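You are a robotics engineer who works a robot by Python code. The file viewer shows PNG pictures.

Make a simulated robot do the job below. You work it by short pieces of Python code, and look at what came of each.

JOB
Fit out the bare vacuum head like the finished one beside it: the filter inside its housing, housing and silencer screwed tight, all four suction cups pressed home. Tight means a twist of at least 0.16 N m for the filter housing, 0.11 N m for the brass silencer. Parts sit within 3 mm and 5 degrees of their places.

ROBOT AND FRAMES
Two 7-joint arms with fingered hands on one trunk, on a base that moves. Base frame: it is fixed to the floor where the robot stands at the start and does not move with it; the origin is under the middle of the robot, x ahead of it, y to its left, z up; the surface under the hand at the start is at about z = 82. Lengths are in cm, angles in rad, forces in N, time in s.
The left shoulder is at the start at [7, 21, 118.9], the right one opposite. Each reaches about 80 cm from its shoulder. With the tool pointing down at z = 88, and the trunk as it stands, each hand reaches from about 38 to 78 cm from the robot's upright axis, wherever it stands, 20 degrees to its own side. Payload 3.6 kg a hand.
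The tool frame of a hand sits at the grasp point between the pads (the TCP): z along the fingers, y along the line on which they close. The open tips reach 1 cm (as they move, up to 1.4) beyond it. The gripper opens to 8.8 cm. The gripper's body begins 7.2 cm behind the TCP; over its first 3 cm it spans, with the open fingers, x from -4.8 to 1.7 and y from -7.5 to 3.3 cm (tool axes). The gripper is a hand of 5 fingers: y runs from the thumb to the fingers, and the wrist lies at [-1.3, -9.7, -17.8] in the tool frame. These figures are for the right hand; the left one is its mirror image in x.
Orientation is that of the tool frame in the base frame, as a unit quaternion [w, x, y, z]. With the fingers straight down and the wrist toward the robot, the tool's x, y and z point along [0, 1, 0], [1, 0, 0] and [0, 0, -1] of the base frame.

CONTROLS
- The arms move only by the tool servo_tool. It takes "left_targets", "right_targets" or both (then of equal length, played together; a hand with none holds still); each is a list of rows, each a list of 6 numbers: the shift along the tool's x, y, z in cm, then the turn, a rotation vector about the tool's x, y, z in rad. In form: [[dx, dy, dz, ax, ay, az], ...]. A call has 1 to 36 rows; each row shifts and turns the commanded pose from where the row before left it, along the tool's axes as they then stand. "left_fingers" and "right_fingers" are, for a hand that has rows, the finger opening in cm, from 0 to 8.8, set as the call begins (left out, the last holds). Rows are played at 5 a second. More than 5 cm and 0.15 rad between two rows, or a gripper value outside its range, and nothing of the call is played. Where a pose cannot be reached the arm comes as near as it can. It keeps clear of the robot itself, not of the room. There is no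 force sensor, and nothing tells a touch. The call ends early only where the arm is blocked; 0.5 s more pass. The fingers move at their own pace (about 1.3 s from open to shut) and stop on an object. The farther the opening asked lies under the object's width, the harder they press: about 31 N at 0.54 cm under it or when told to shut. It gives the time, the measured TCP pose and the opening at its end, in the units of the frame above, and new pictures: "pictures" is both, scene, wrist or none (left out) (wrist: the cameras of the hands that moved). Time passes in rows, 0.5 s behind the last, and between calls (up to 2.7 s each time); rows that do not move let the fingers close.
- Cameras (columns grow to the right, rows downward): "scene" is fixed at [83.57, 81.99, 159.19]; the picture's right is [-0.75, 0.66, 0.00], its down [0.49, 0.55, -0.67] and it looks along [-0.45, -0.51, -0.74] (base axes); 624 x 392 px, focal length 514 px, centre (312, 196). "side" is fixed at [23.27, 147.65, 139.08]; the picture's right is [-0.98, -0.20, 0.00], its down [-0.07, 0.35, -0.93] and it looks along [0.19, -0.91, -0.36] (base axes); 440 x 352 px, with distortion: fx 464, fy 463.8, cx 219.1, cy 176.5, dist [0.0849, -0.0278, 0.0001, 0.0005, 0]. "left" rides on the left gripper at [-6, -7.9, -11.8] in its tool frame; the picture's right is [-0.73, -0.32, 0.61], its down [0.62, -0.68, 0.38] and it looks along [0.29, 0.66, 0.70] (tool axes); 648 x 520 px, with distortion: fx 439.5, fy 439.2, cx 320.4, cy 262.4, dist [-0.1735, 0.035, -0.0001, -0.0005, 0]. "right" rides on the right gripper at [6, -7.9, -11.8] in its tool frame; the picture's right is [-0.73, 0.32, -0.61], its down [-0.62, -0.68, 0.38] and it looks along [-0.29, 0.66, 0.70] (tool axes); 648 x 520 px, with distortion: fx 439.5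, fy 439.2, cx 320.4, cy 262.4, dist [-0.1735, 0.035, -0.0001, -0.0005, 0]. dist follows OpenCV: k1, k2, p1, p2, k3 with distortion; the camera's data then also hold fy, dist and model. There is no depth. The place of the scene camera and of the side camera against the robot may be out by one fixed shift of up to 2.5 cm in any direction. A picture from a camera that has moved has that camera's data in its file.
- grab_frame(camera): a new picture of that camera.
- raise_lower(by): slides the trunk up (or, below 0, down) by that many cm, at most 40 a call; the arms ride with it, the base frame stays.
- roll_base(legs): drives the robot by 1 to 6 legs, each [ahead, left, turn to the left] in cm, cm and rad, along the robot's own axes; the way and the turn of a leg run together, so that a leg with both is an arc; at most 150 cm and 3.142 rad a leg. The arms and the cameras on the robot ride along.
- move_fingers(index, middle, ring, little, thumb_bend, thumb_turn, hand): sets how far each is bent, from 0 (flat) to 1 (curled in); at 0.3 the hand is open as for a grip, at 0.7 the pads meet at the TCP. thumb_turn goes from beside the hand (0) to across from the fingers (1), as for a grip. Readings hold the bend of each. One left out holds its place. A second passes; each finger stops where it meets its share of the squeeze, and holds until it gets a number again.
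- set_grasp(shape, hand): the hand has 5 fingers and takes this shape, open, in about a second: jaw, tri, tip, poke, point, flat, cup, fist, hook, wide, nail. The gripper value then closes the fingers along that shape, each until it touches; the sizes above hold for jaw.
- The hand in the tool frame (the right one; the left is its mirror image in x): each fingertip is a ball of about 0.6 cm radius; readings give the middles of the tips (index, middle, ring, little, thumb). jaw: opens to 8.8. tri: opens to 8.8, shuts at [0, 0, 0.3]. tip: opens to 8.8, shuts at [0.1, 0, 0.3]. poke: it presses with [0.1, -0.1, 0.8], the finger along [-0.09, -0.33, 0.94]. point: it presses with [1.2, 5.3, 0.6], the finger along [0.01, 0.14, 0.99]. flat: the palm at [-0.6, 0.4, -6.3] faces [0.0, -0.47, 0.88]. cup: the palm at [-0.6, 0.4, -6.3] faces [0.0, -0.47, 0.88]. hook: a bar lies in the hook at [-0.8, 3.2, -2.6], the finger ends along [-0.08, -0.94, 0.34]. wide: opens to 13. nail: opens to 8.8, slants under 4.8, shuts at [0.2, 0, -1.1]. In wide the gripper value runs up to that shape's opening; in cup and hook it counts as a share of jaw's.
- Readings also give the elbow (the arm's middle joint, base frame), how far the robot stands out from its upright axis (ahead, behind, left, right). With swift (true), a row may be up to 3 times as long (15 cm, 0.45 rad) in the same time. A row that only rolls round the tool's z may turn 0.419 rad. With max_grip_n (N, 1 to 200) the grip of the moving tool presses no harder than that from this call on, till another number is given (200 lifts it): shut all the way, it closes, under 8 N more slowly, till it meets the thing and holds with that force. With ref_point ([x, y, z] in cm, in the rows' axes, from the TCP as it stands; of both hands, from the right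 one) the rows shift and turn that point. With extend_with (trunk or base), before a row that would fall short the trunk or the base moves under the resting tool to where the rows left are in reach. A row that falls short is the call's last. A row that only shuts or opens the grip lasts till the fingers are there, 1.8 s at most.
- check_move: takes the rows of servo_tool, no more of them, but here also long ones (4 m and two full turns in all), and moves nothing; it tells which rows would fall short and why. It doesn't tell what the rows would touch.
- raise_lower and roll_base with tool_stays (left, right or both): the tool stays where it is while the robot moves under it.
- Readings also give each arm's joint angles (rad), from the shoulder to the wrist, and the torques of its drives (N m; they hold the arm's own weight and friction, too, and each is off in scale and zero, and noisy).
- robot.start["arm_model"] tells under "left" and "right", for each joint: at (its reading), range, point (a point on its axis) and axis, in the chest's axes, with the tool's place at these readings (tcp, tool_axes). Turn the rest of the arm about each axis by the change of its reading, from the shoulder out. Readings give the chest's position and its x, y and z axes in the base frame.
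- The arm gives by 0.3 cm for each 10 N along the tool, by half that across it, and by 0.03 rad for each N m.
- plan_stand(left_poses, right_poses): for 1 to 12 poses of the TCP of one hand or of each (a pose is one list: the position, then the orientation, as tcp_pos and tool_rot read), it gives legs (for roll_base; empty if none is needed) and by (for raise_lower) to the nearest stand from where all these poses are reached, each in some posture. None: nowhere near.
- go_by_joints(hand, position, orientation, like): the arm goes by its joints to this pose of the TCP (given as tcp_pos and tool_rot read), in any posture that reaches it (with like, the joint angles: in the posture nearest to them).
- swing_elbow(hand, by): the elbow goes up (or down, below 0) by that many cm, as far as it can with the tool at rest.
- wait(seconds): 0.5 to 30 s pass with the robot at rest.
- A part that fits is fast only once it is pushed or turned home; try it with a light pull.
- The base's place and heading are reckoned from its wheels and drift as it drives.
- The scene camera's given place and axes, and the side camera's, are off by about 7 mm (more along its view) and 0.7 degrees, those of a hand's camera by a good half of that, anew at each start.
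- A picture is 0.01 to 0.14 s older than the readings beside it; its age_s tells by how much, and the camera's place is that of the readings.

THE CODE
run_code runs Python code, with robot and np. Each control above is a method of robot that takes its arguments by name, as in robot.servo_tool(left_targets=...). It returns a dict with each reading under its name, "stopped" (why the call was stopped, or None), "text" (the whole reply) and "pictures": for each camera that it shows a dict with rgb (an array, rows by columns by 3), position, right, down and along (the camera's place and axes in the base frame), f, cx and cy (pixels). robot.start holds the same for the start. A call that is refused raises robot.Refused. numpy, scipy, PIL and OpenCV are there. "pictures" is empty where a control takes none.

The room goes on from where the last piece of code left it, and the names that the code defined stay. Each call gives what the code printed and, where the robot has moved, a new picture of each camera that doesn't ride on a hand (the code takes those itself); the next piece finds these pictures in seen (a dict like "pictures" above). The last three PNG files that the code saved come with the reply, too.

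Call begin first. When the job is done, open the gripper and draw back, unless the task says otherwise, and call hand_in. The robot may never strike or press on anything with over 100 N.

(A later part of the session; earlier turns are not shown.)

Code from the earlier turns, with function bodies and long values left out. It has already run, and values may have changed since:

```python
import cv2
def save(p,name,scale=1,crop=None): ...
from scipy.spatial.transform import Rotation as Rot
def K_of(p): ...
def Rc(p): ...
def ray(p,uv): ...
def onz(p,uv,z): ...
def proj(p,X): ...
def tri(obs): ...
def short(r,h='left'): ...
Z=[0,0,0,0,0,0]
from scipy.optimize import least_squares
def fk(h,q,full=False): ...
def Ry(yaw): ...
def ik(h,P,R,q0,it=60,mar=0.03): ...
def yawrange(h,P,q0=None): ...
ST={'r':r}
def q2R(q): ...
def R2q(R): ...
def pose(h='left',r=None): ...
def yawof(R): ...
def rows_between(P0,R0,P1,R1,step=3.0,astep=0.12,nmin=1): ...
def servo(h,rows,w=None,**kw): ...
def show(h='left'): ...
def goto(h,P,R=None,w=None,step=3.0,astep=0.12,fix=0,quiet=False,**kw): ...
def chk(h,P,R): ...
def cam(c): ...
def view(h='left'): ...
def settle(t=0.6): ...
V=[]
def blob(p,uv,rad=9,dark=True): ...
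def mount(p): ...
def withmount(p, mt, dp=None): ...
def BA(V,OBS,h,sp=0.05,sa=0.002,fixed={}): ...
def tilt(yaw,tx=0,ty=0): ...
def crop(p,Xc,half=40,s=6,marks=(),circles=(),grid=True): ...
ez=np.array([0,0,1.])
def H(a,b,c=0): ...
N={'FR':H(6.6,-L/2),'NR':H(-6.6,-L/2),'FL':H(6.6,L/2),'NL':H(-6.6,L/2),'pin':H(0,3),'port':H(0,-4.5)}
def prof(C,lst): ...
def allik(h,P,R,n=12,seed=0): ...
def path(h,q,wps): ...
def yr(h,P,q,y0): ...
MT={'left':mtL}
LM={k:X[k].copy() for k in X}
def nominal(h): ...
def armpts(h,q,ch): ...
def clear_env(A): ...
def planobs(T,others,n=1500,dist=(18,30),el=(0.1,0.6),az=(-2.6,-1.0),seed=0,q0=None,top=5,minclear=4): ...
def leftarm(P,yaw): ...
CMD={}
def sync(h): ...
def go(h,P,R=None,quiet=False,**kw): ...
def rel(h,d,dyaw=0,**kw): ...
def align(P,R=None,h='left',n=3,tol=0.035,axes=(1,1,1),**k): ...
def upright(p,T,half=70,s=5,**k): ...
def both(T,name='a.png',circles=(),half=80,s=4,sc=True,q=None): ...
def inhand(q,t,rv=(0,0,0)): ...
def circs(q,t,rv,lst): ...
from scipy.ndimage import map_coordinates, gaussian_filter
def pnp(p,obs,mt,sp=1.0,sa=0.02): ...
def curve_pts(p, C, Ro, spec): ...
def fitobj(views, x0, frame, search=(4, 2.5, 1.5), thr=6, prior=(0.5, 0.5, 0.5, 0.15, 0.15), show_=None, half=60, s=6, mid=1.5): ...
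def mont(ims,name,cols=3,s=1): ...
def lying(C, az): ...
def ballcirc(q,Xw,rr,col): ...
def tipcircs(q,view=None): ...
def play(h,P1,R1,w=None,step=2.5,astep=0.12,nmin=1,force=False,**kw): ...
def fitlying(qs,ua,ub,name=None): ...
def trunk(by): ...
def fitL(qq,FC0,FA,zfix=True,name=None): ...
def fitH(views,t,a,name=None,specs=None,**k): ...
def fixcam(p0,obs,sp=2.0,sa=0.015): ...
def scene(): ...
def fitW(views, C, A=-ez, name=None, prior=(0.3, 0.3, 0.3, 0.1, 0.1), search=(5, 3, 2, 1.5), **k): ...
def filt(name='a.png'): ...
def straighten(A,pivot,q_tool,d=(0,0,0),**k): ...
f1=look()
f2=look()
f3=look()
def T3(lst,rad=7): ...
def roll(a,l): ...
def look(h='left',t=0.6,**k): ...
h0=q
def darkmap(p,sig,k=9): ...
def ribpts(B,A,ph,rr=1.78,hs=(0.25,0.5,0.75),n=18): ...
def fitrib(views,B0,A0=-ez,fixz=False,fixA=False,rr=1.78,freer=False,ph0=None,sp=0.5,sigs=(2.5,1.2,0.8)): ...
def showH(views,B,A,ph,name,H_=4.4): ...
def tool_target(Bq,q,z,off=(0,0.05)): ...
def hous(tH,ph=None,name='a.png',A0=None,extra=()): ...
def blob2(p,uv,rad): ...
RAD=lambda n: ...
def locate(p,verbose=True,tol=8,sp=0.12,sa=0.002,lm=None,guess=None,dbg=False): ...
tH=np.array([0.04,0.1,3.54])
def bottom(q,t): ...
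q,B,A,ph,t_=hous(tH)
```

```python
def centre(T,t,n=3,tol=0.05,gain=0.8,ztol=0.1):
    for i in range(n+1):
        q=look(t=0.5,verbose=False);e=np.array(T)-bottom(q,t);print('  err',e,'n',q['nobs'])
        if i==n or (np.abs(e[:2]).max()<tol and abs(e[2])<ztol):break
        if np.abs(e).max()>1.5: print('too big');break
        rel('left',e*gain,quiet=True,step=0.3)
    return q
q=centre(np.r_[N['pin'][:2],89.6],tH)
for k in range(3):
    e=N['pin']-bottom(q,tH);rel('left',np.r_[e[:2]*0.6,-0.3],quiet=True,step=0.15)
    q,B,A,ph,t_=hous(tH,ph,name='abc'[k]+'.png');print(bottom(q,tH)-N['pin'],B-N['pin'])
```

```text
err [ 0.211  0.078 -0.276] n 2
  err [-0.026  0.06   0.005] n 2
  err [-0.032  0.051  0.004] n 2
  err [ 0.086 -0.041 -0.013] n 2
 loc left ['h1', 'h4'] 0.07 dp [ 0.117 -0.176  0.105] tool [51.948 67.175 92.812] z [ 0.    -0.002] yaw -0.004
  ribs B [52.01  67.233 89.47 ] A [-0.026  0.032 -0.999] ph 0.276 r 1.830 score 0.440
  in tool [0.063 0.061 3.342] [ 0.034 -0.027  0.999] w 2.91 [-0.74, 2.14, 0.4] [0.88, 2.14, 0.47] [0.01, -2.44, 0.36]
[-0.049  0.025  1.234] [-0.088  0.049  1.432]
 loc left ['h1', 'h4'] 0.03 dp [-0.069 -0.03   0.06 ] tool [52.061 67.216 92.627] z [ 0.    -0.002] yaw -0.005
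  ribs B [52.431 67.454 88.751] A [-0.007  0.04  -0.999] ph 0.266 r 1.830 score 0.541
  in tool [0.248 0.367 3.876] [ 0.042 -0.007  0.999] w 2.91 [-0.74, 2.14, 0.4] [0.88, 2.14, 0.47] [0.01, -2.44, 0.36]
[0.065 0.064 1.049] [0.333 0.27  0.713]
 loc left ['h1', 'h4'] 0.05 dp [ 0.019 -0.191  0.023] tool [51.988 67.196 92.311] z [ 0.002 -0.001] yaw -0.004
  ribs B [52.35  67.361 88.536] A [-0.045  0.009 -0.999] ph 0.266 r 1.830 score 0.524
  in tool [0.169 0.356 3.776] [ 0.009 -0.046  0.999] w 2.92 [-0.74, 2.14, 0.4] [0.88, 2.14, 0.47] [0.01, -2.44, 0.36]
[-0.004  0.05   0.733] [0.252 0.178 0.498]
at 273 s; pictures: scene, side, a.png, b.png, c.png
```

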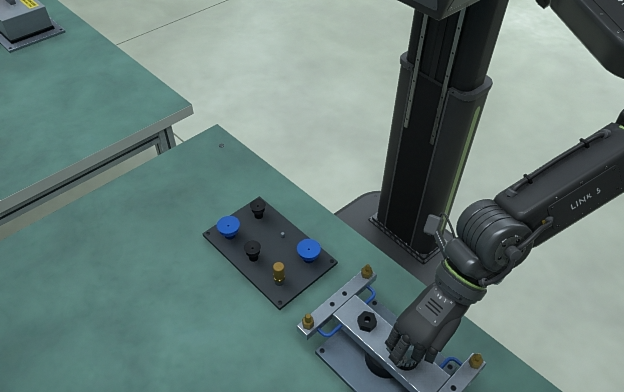

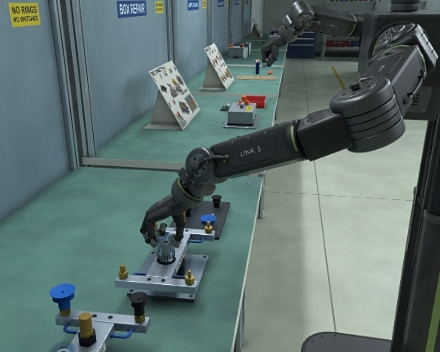

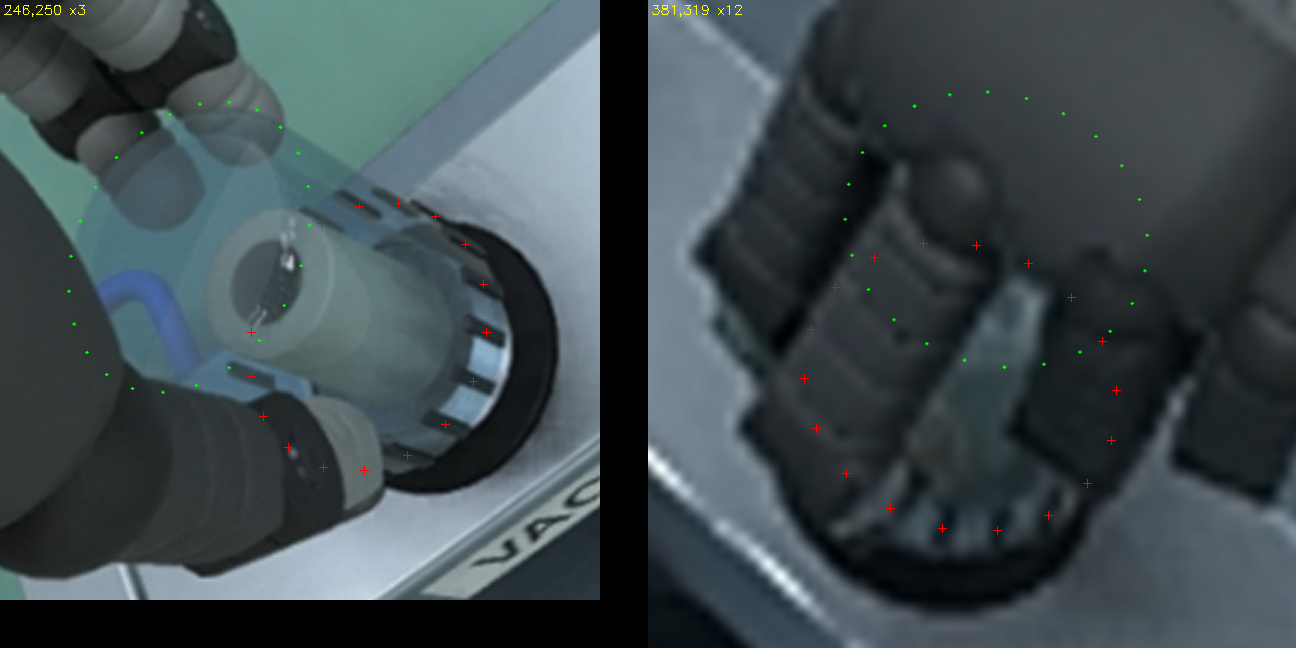

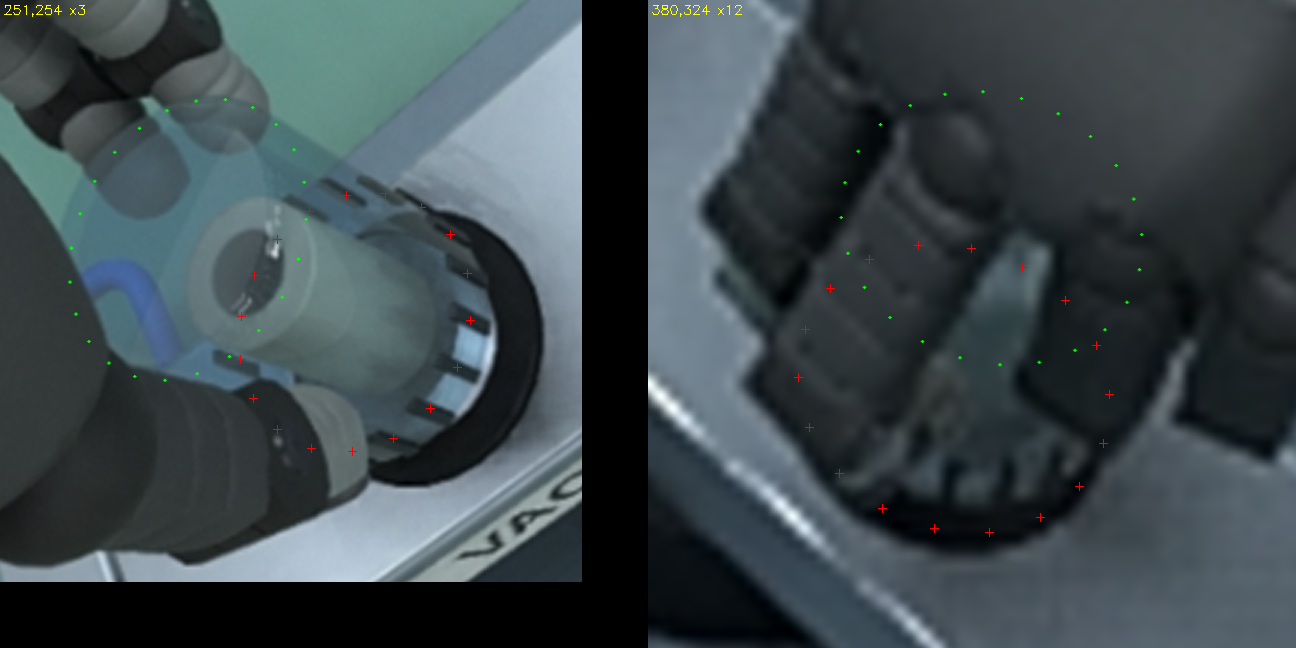

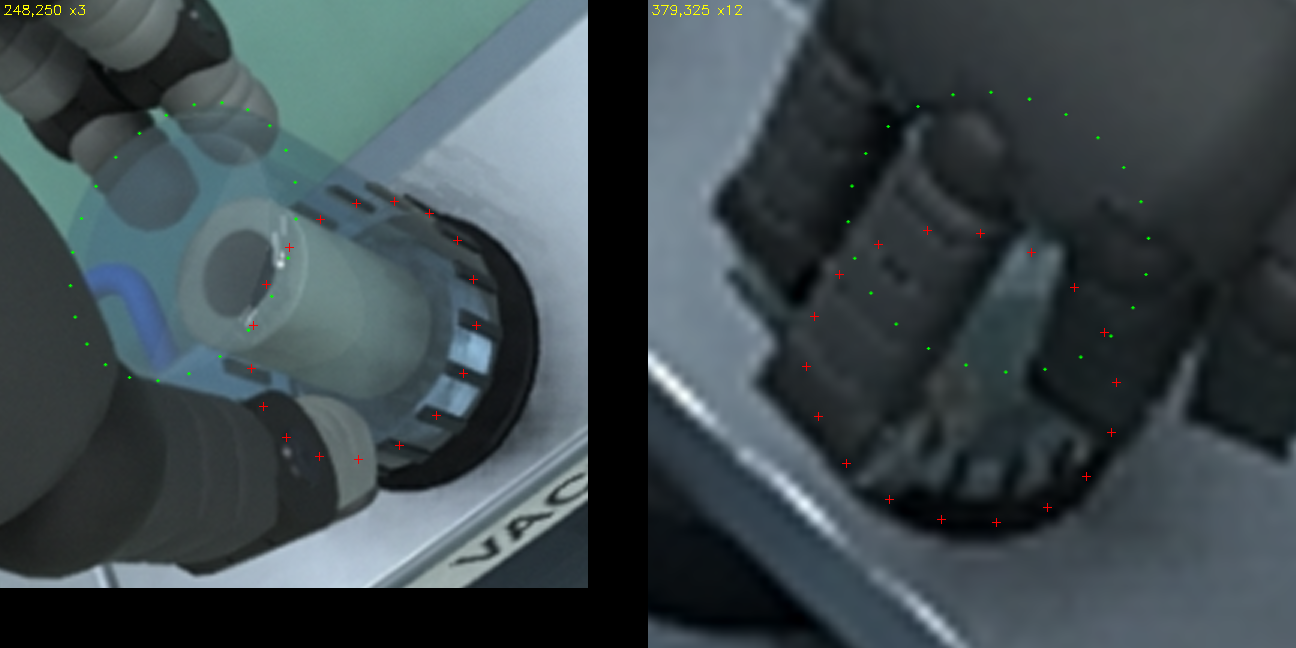

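```python
def fitaxis(q,z0,ph0=None,C=None,zr=0.6):
    C=N['pin'] if C is None else C
    D=darkmap(q,0.9,11);best=[]
    v=(q['position']-C)[:2];v/=np.linalg.norm(v)
    for z in np.arange(z0-zr,z0+zr,0.03):
        for ph in np.arange(0,np.pi/9,0.012):
            B=np.r_[C[:2],z];P=ribpts(B,-ez,ph,hs=(0.12,0.3,0.5,0.7,0.88));P2=ribpts(B,-ez,ph,hs=(1.15,1.25))
            uv=proj(q,np.vstack([P,P2]));d=map_coordinates(D,[uv[:,1],uv[:,0]],order=1)
            best.append((d[:len(P)].mean()-0.6*d[len(P):].mean(),z,ph))
    s,z,ph=max(best);print('  axis fit z %.2f (rel %.2f) ph %.3f score %.2f'%(z,z-C[2],ph,s));return np.r_[C[:2],z],ph
B,ph=fitaxis(q,89.0);showH([q],B,-ez,ph,'a.png')
def maxturn(sgn,h='left'):
    rows=[[0,0,0,0,0,-sgn*0.1]]*36
    t=robot.check_move(**{h+'_targets':rows})['text'];print(t[:330])
maxturn(-1);maxturn(1)
def turn(dyaw,dz=0,step=0.1,**k):
    P0,R0=CMD['left'];return go('left',P0+[0,0,dz],Rot.from_euler('z',dyaw).as_matrix()@R0,astep=step,**k)
turn(-0.6,-0.02,0.06)
q=look();B,ph=fitaxis(q,89.0);print(bottom(q,tH)-N['pin'],ST['r']['left_width']);showH([q],B,-ez,ph,'b.png')
```

```text
axis fit z 89.09 (rel 1.05) ph 0.276 score 0.21
left hand would fall short: row 17, 18, 19, 20, 21, 22, 23, 24, 25, 26, 27, 28, 29, 30, 31, 32, 33, 34, 35, 36 (row 17: joint 5, 6 at its end (1 is at the shoulder); short by 0.1 cm and 0.087 rad; another posture of the arm reaches the last pose; with extend_with the robot looks for a place from which the rows are in reach)
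left
left hand would fall short: row 28, 29, 30, 31, 32, 33, 34, 35, 36 (row 28: joint 5, 6 at its end (1 is at the shoulder); short by 0.2 cm and 0.105 rad; no clear posture reaches the last pose from here; it does with the base 10.0 cm ahead and 0.0 to the left; it does with the tool turned by [0.227, -0.471, 0.0] rad about the bas
left t 275.8 P [52.16 67.4  92.18] yaw -0.601 zaxis [-0.004 -0.    -1.   ] w 2.88 stop None
 loc left ['b2', 'h1', 'h2'] 0.05 dp [-0.017 -0.027 -0.015] tool [52.065 67.403 92.174] z [-0.003 -0.002] yaw -0.601
  axis fit z 89.09 (rel 1.05) ph 0.336 score 0.22
[0.063 0.189 0.596] 2.88
at 276 s; pictures: scene, side, a.png, b.png
```

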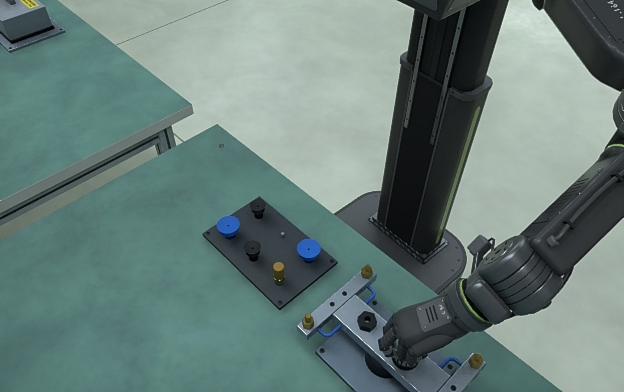

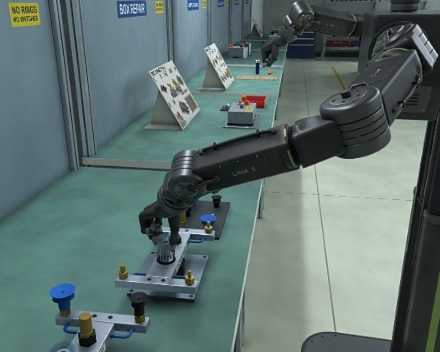

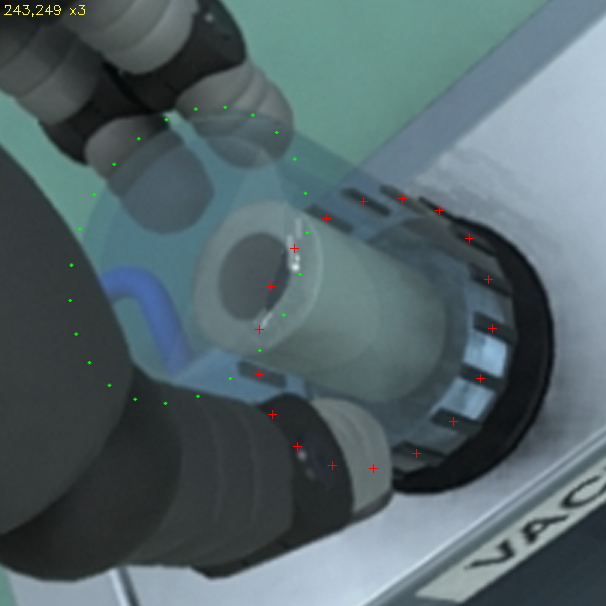

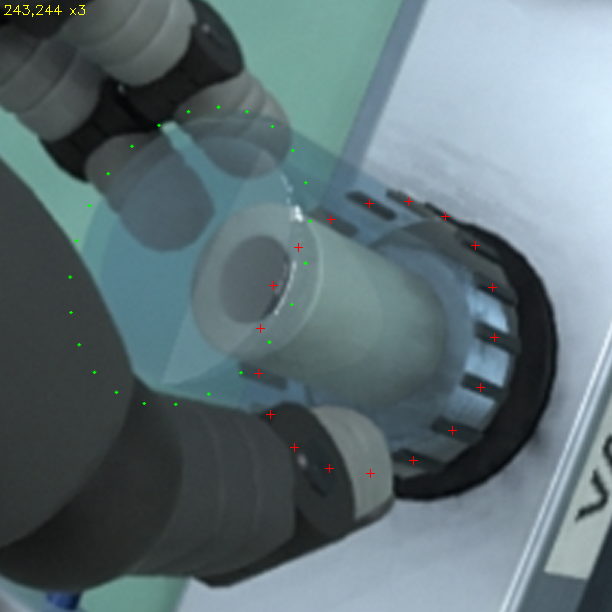

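```python
rel('left',[-0.03,-0.12,0],quiet=True)
turn(-0.85,-0.04,0.07)
q=look();B,ph=fitaxis(q,89.0);print(bottom(q,tH)-N['pin'],ST['r']['left_width']);showH([q],B,-ez,ph,'a.png')
servo('left',[Z]*2,w=5.2)
q=look();B,ph=fitaxis(q,89.0);ps=scene();showH([q,ps],B,-ez,ph,'b.png')
save(cam('side'),'c.png',10,(135,215,200,275))
```

```text
left t 280.2 P [52.1  67.1  92.12] yaw -1.447 zaxis [-0.002 -0.004 -1.   ] w 2.98 stop None
 loc left ['b2', 'b4', 'bB', 'h1', 'h2'] 0.16 dp [-0.018  0.03  -0.018] tool [52.097 67.244 92.267] z [-0.001 -0.003] yaw -1.453
  axis fit z 89.06 (rel 1.02) ph 0.144 score 0.24
[ 0.046 -0.043  0.689] 2.98
 loc left ['b2', 'b4', 'bB', 'h1', 'h2'] 0.17 dp [-0.03   0.03  -0.012] tool [52.095 67.24  92.28 ] z [-0.001 -0.002] yaw -1.456
  axis fit z 89.09 (rel 1.05) ph 0.144 score 0.25
at 283 s; pictures: scene, side, a.png, b.png, c.png
```

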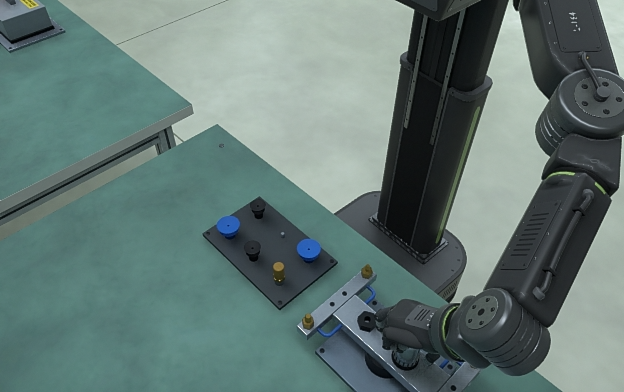

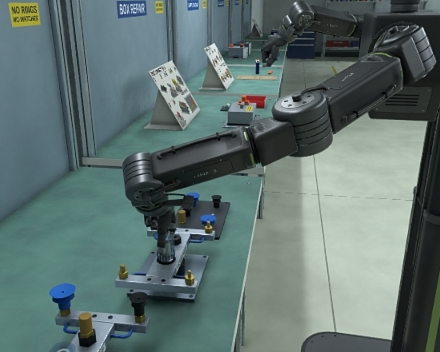

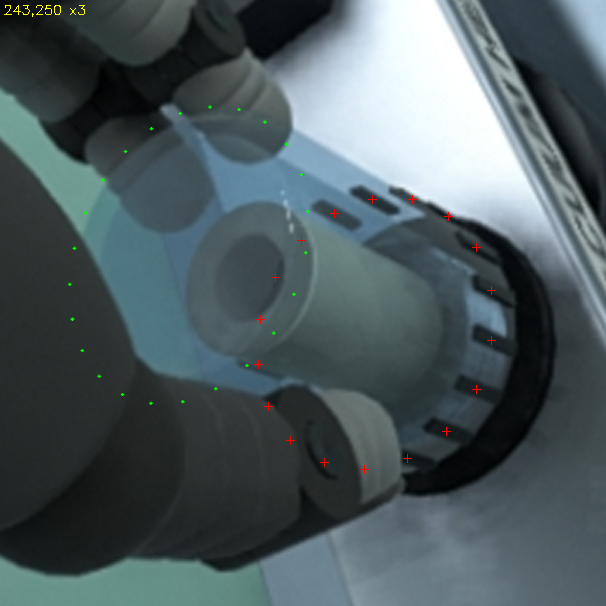

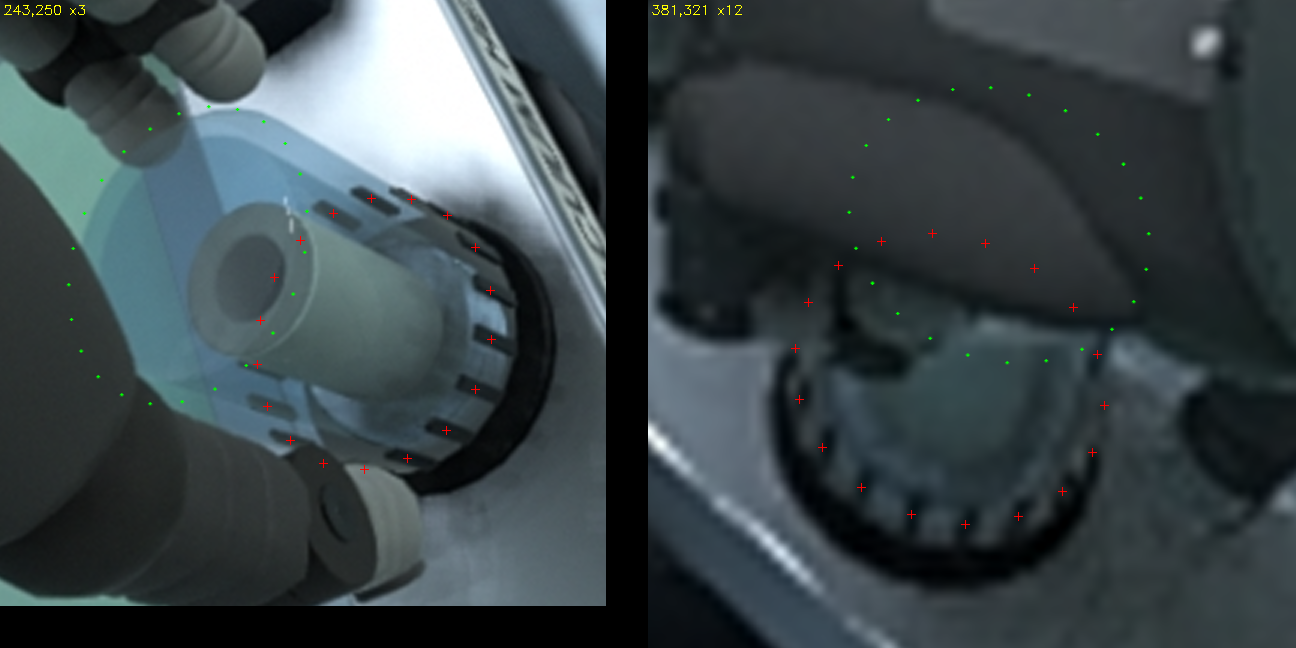

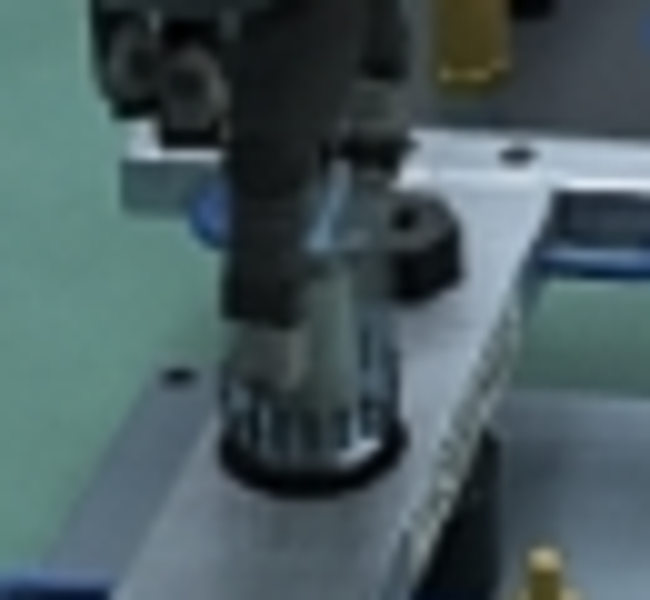

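```python
for f in (f2,f3):
    Bs,phs=fitaxis(f,88.4,C=np.array([56.47,100.49,88.01]))
Bs,As,phs=fitrib([f1,f2,f3],Bs,fixA=True);showH([f2],Bs,As,phs,'c.png')
tH0=np.array([0.02,0.08,0])
ZG=92.2
def recentre(C,z,t=tH0,n=1,tol=0.07):
    for i in range(n+1):
        q=look(t=0.5,verbose=False);e=np.r_[C[:2],z]-bottom(q,t)
        if i==n or np.abs(e).max()<tol:break
        if np.abs(e).max()>0.9: raise RuntimeError('off %s'%e)
        rel('left',e*0.8,quiet=True)
    print('  yaw %.2f'%yawof(q['tool'][1]),'err',e,'n',q['nobs'],'w',ST['r']['left_width']);return q
for k in range(3):
    turn(1.15,0,0.14,quiet=True);q=recentre(N['pin'],ZG)
print(ST['r']['left_joint angles'],ST['r']['left_elbow']);save(q,'a.png',1.5)
```

```text
axis fit z 88.37 (rel 0.36) ph 0.192 score 0.19
  axis fit z 88.31 (rel 0.30) ph 0.240 score 0.21
  ribs B [ 56.483 100.573  87.728] A [ 0.  0. -1.] ph 0.224 r 1.830 score 1.002
  yaw -0.30 err [-0.011  0.021  0.011] n 3 w 5.55
  yaw 0.85 err [ 0.056 -0.009  0.056] n 3 w 5.55
  yaw 2.00 err [0.028 0.01  0.07 ] n 2 w 5.55
[1.635, 0.712, -2.367, 1.213, 1.489, -1.398, 2.534] [31.58, 63.28, 127.41]
at 294 s; pictures: scene, side, c.png, a.png
```

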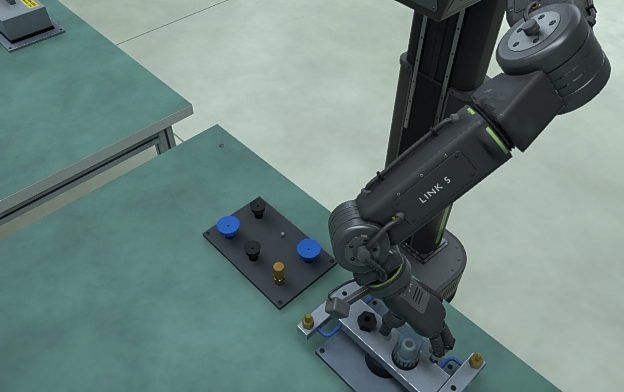

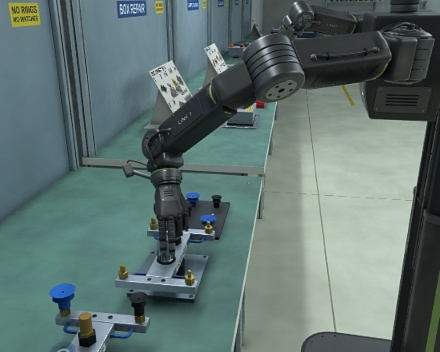

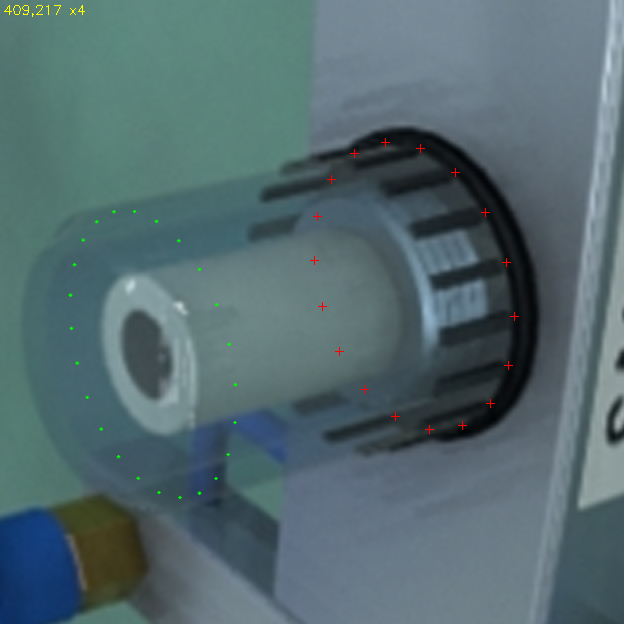

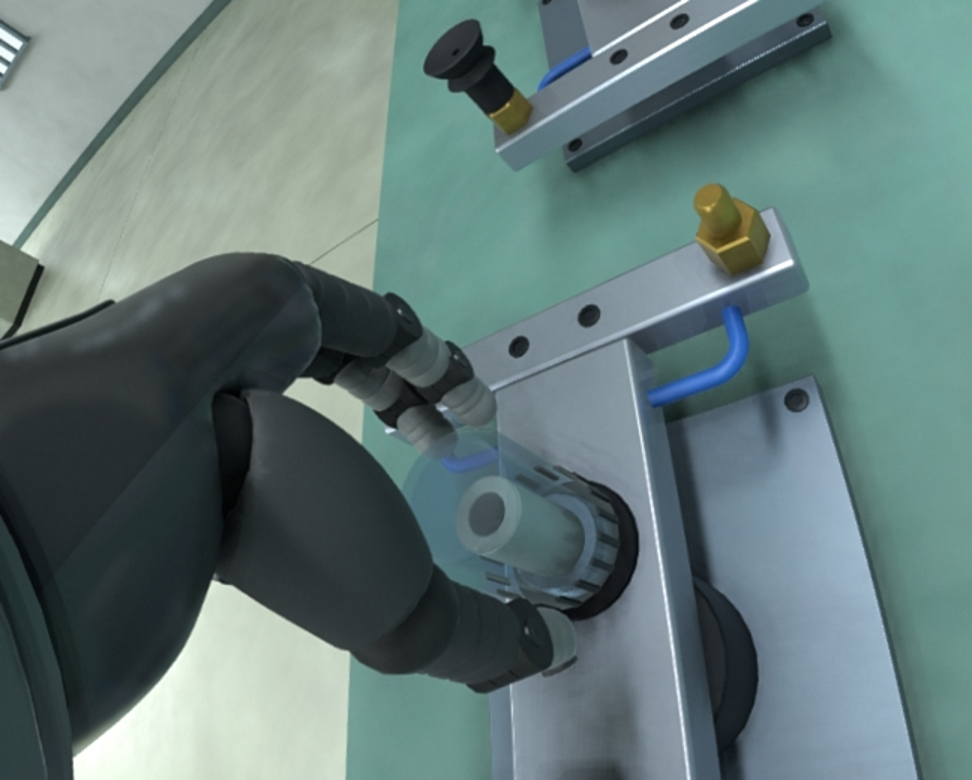

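```python
HZ=[89.08]
def hfit(q,name=None):
    B,ph=fitaxis(q,HZ[0],zr=0.35);HZ[0]=B[2]
    if name: showH([q],B,-ez,ph,name)
    return B,ph
def xyfix(q,C,t=tH0,g=0.7):
    e=C-bottom(q,t);return np.r_[e[:2]*g,0]
def stroke(w,f,push=0.2,n=3,da=1.15,dz=0.04,C=None,fit=hfit,t=tH0):
    C=N['pin'] if C is None else C
    r=servo('left',[Z]*3,w=w,max_grip_n=f)
    if push: rel('left',[0,0,-push],quiet=True)
    q=look(verbose=False);fit(q);ims=[q]
    for k in range(n):
        P0,R0=CMD['left'];go('left',P0+xyfix(q,C,t)+[0,0,-dz],Rot.from_euler('z',-da).as_matrix()@R0,astep=0.08,quiet=True)
        q=look(verbose=False);tp=np.array(ST['r']['left_fingertips']);print(' yaw %.2f'%yawof(q['tool'][1]),'off',bottom(q,t)-C,'w',ST['r']['left_width'],tp[[0,1,4]].tolist());fit(q);ims.append(q)
    mont([crop(i,(345,335),110,3) for i in ims],'a.png',2 if n<=3 else 3);return q
q=stroke(3.0,8)
```

```text
axis fit z 89.12 (rel 1.08) ph 0.156 score 0.19
 yaw 0.85 off [-0.14   0.124  3.868] w 3.0 [[-0.75, 2.11, 0.39], [0.63, 1.94, 0.28], [0.01, -2.34, 0.29]]
  axis fit z 89.01 (rel 0.97) ph 0.180 score 0.20
 yaw -0.30 off [-0.087 -0.035  3.911] w 2.84 [[-0.77, 2.1, 0.42], [0.72, 2.13, 0.32], [-0.02, -2.2, 0.3]]
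  axis fit z 89.02 (rel 0.98) ph 0.288 score 0.21
 yaw -1.45 off [-0.069  0.102  3.83 ] w 3.05 [[-0.77, 2.12, 0.3], [0.72, 2.13, 0.32], [0.01, -2.23, 0.22]]
  axis fit z 88.94 (rel 0.90) ph 0.216 score 0.25
at 310 s; pictures: scene, side, a.png
```

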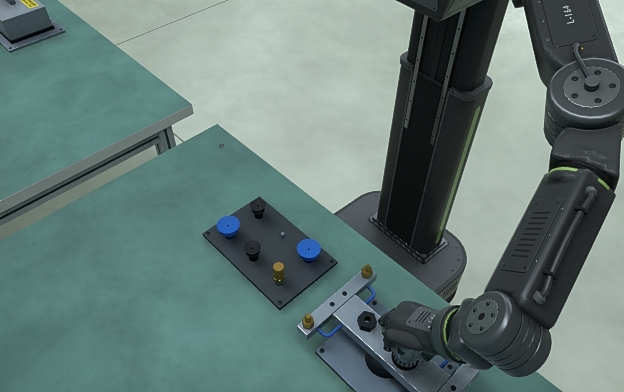

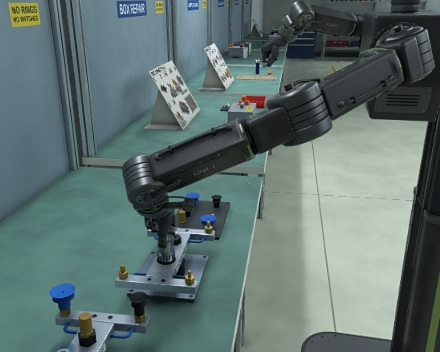

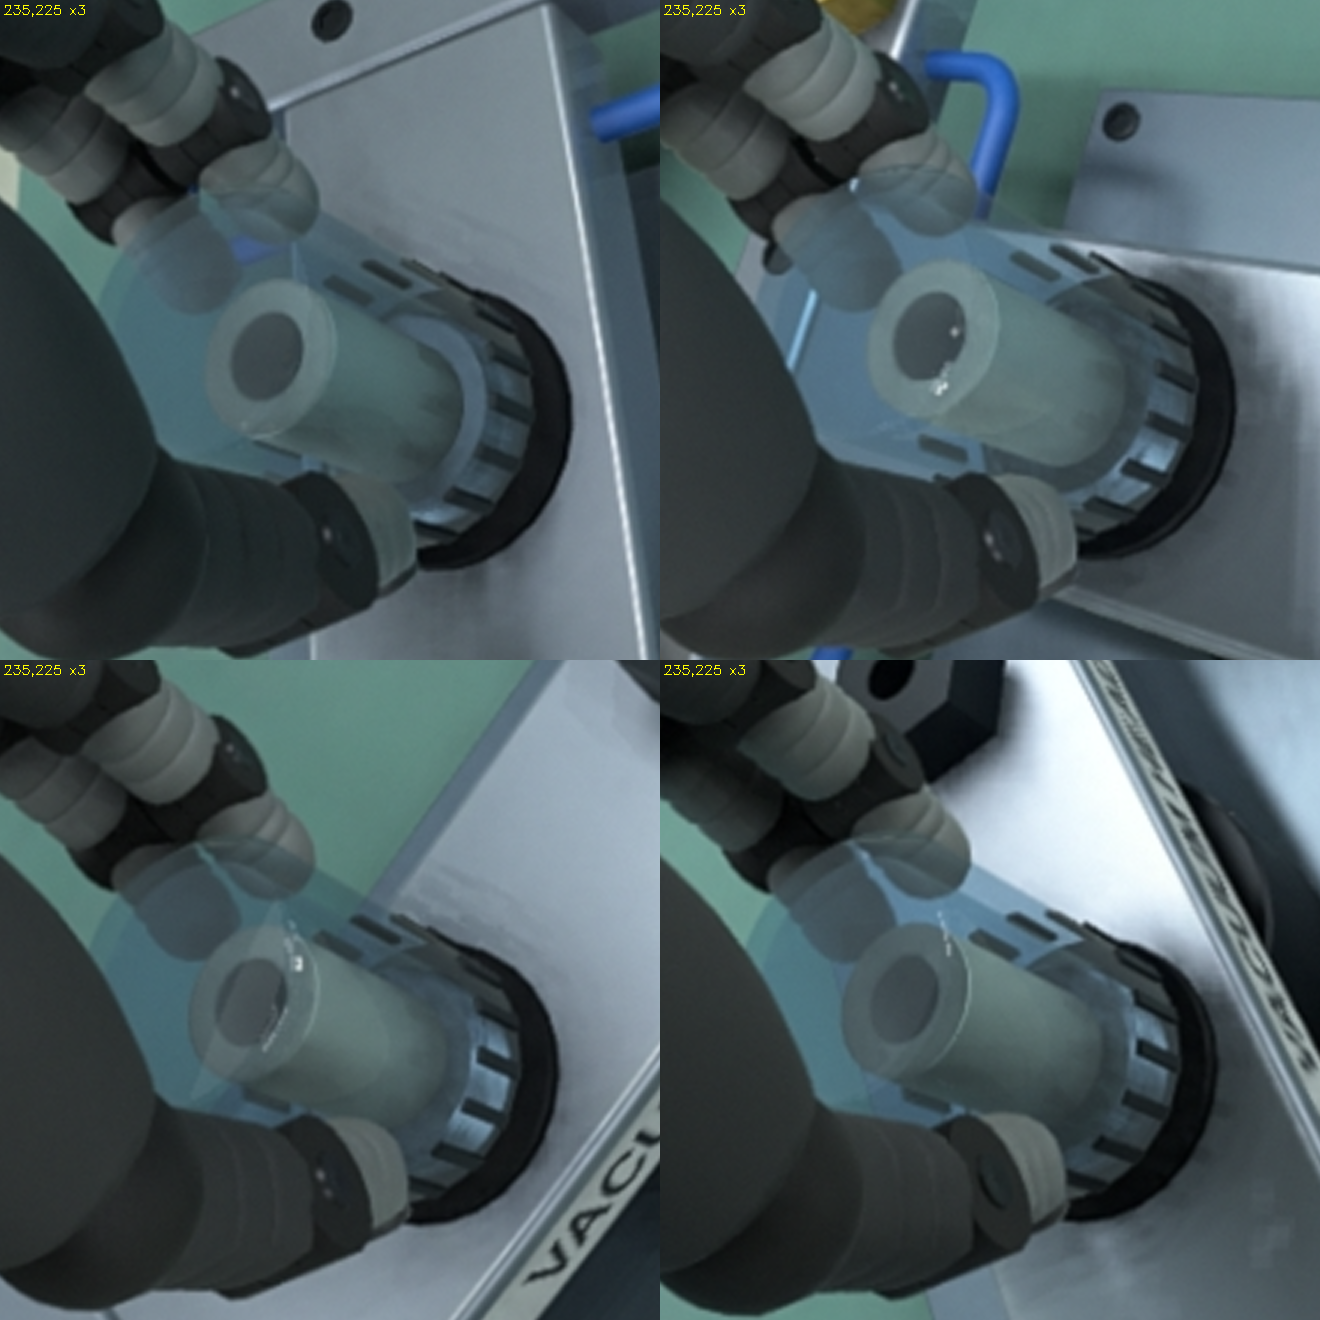

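```python
def back(zg,w=5.2,n=3,da=1.15,C=None,t=tH0):
    C=N['pin'] if C is None else C
    servo('left',[Z]*2,w=w)
    for k in range(n):
        q=look(t=0.5,verbose=False);e=np.r_[C[:2],zg]-bottom(q,t)
        if np.abs(e).max()>0.9: raise RuntimeError('off %s'%e)
        P0,R0=CMD['left'];go('left',P0+0.7*e,Rot.from_euler('z',da).as_matrix()@R0,astep=0.14,quiet=True)
    return recentre(C,zg,t,n=2)
for i in range(2):
    q=back(HZ[0]+3.1);hfit(q)
    q=stroke(2.85,10,push=0.1)
```

```text
yaw 2.00 err [-0.037 -0.006 -0.05 ] n 3 w 5.15
  axis fit z 89.01 (rel 0.97) ph 0.204 score 0.21
  axis fit z 88.93 (rel 0.89) ph 0.204 score 0.20
 yaw 0.85 off [-0.109  0.016  3.969] w 3.12 [[-0.85, 2.1, 0.28], [0.66, 1.99, 0.27], [0.09, -2.28, 0.24]]
  axis fit z 88.94 (rel 0.90) ph 0.108 score 0.21
 yaw -0.30 off [-0.141  0.183  3.96 ] w 3.11 [[-0.69, 2.19, 0.31], [0.67, 2.14, 0.31], [-0.04, -2.13, 0.21]]
  axis fit z 88.92 (rel 0.88) ph 0.012 score 0.20
 yaw -1.45 off [0.064 0.227 3.946] w 3.03 [[-0.69, 2.19, 0.31], [0.79, 2.09, 0.29], [-0.01, -2.13, 0.3]]
  axis fit z 88.84 (rel 0.80) ph 0.288 score 0.25
  yaw 2.00 err [ 0.021 -0.094  0.156] n 2 w 5.34
  axis fit z 88.94 (rel 0.90) ph 0.300 score 0.19
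  axis fit z 88.86 (rel 0.82) ph 0.300 score 0.17
 yaw 0.85 off [-0.067 -0.057  3.766] w 3.06 [[-0.81, 2.03, 0.34], [0.7, 2.13, 0.25], [-0.05, -2.24, 0.26]]
  axis fit z 88.84 (rel 0.80) ph 0.216 score 0.18
 yaw -0.30 off [-0.095  0.055  3.774] w 2.97 [[-0.93, 1.94, 0.28], [0.7, 2.13, 0.25], [-0.09, -2.19, 0.32]]
  axis fit z 88.79 (rel 0.75) ph 0.120 score 0.18
 yaw -1.45 off [-0.042  0.17   3.752] w 2.84 [[-0.73, 2.09, 0.41], [0.74, 2.25, 0.25], [-0.09, -2.19, 0.32]]
  axis fit z 88.77 (rel 0.73) ph 0.036 score 0.22
at 366 s; pictures: scene, side, a.png
```

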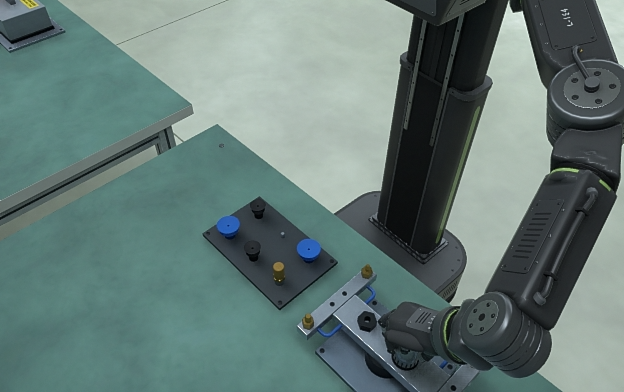

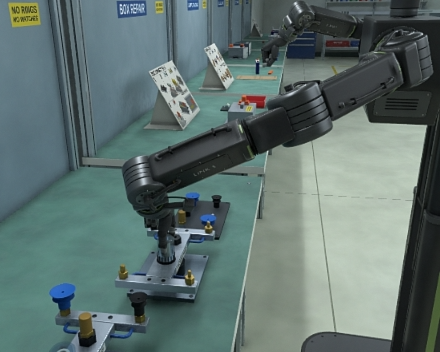

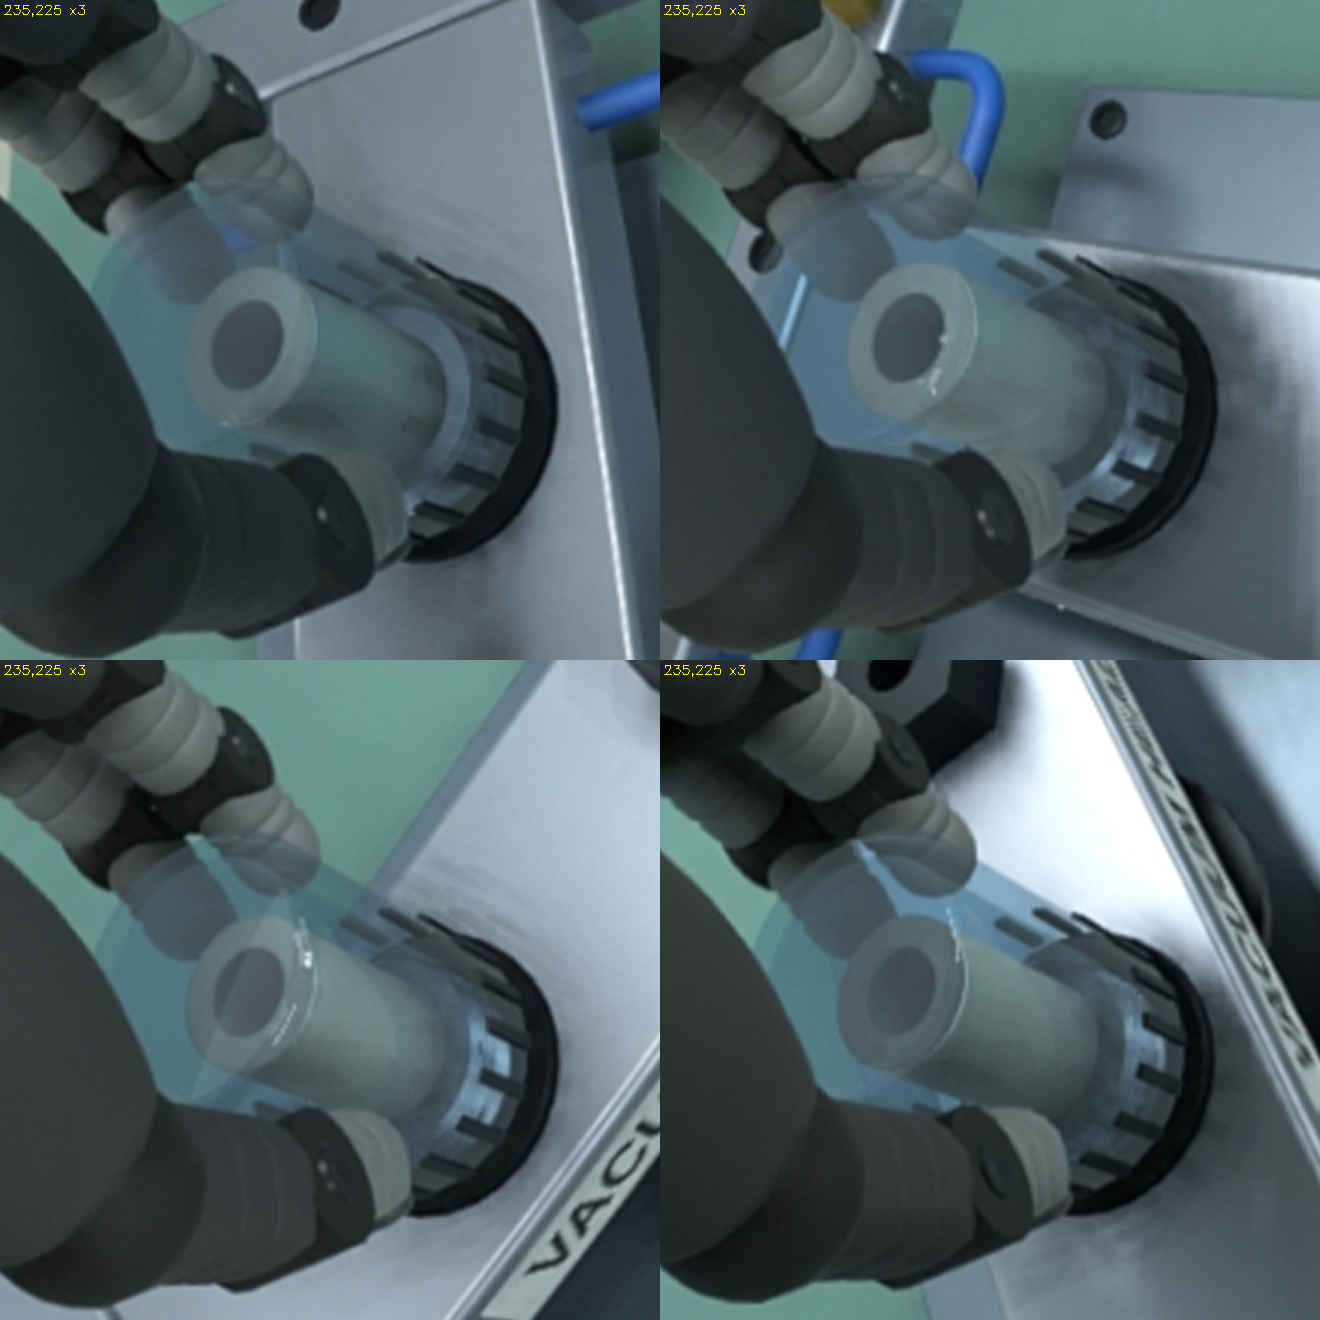

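```python
PH=[]
def hfit(q,name=None):
    B,ph=fitaxis(q,HZ[0],zr=0.25);HZ[0]=B[2];PH.append((yawof(q['tool'][1]),ph))
    if name: showH([q],B,-ez,ph,name)
    return B,ph
def lags(n=3):
    a=np.array(PH[-n-1:]);d=np.diff(a,axis=0);return (d[:,1]-d[:,0]+np.pi/18)%(np.pi/9)-np.pi/18
for i in range(3):
    q=back(HZ[0]+3.15)
    q=stroke(2.85,10,push=0.05,dz=0.03);print('lags',lags())
    if np.abs(lags()).max()>0.07: break
```

```text
yaw 2.00 err [-0.031  0.075 -0.037] n 2 w 5.33
  axis fit z 88.78 (rel 0.74) ph 0.036 score 0.19
 yaw 0.85 off [-0.052  0.061  3.728] w 2.97 [[-0.73, 2.05, 0.3], [0.69, 1.91, 0.26], [0.05, -2.35, 0.26]]
  axis fit z 88.73 (rel 0.69) ph 0.000 score 0.19
 yaw -0.30 off [-0.083  0.17   3.712] w 2.94 [[-0.73, 2.05, 0.3], [0.65, 2.01, 0.19], [0.03, -2.15, 0.23]]
  axis fit z 88.68 (rel 0.64) ph 0.252 score 0.20
 yaw -1.45 off [-0.056  0.024  3.678] w 3.0 [[-0.72, 1.99, 0.28], [0.71, 1.92, 0.28], [0.06, -2.34, 0.25]]
  axis fit z 88.63 (rel 0.59) ph 0.108 score 0.24
Traceback (most recent call last):
  File "code55", line 11, in <module>
    q=stroke(2.85,10,push=0.05,dz=0.03);print('lags',lags())
                                                     ~~~~^^
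  File "code55", line 8, in lags
    a=np.array(PH[-n-1:]);d=np.diff(a,axis=0);return (d[:,1]-d[:,0]+np.pi/18)%(np.pi/9)-np.pi/18
                                                      ~^^^^^
IndexError: too many indices for array: array is 1-dimensional, but 2 were indexed
at 395 s; pictures: scene, side, a.png
```

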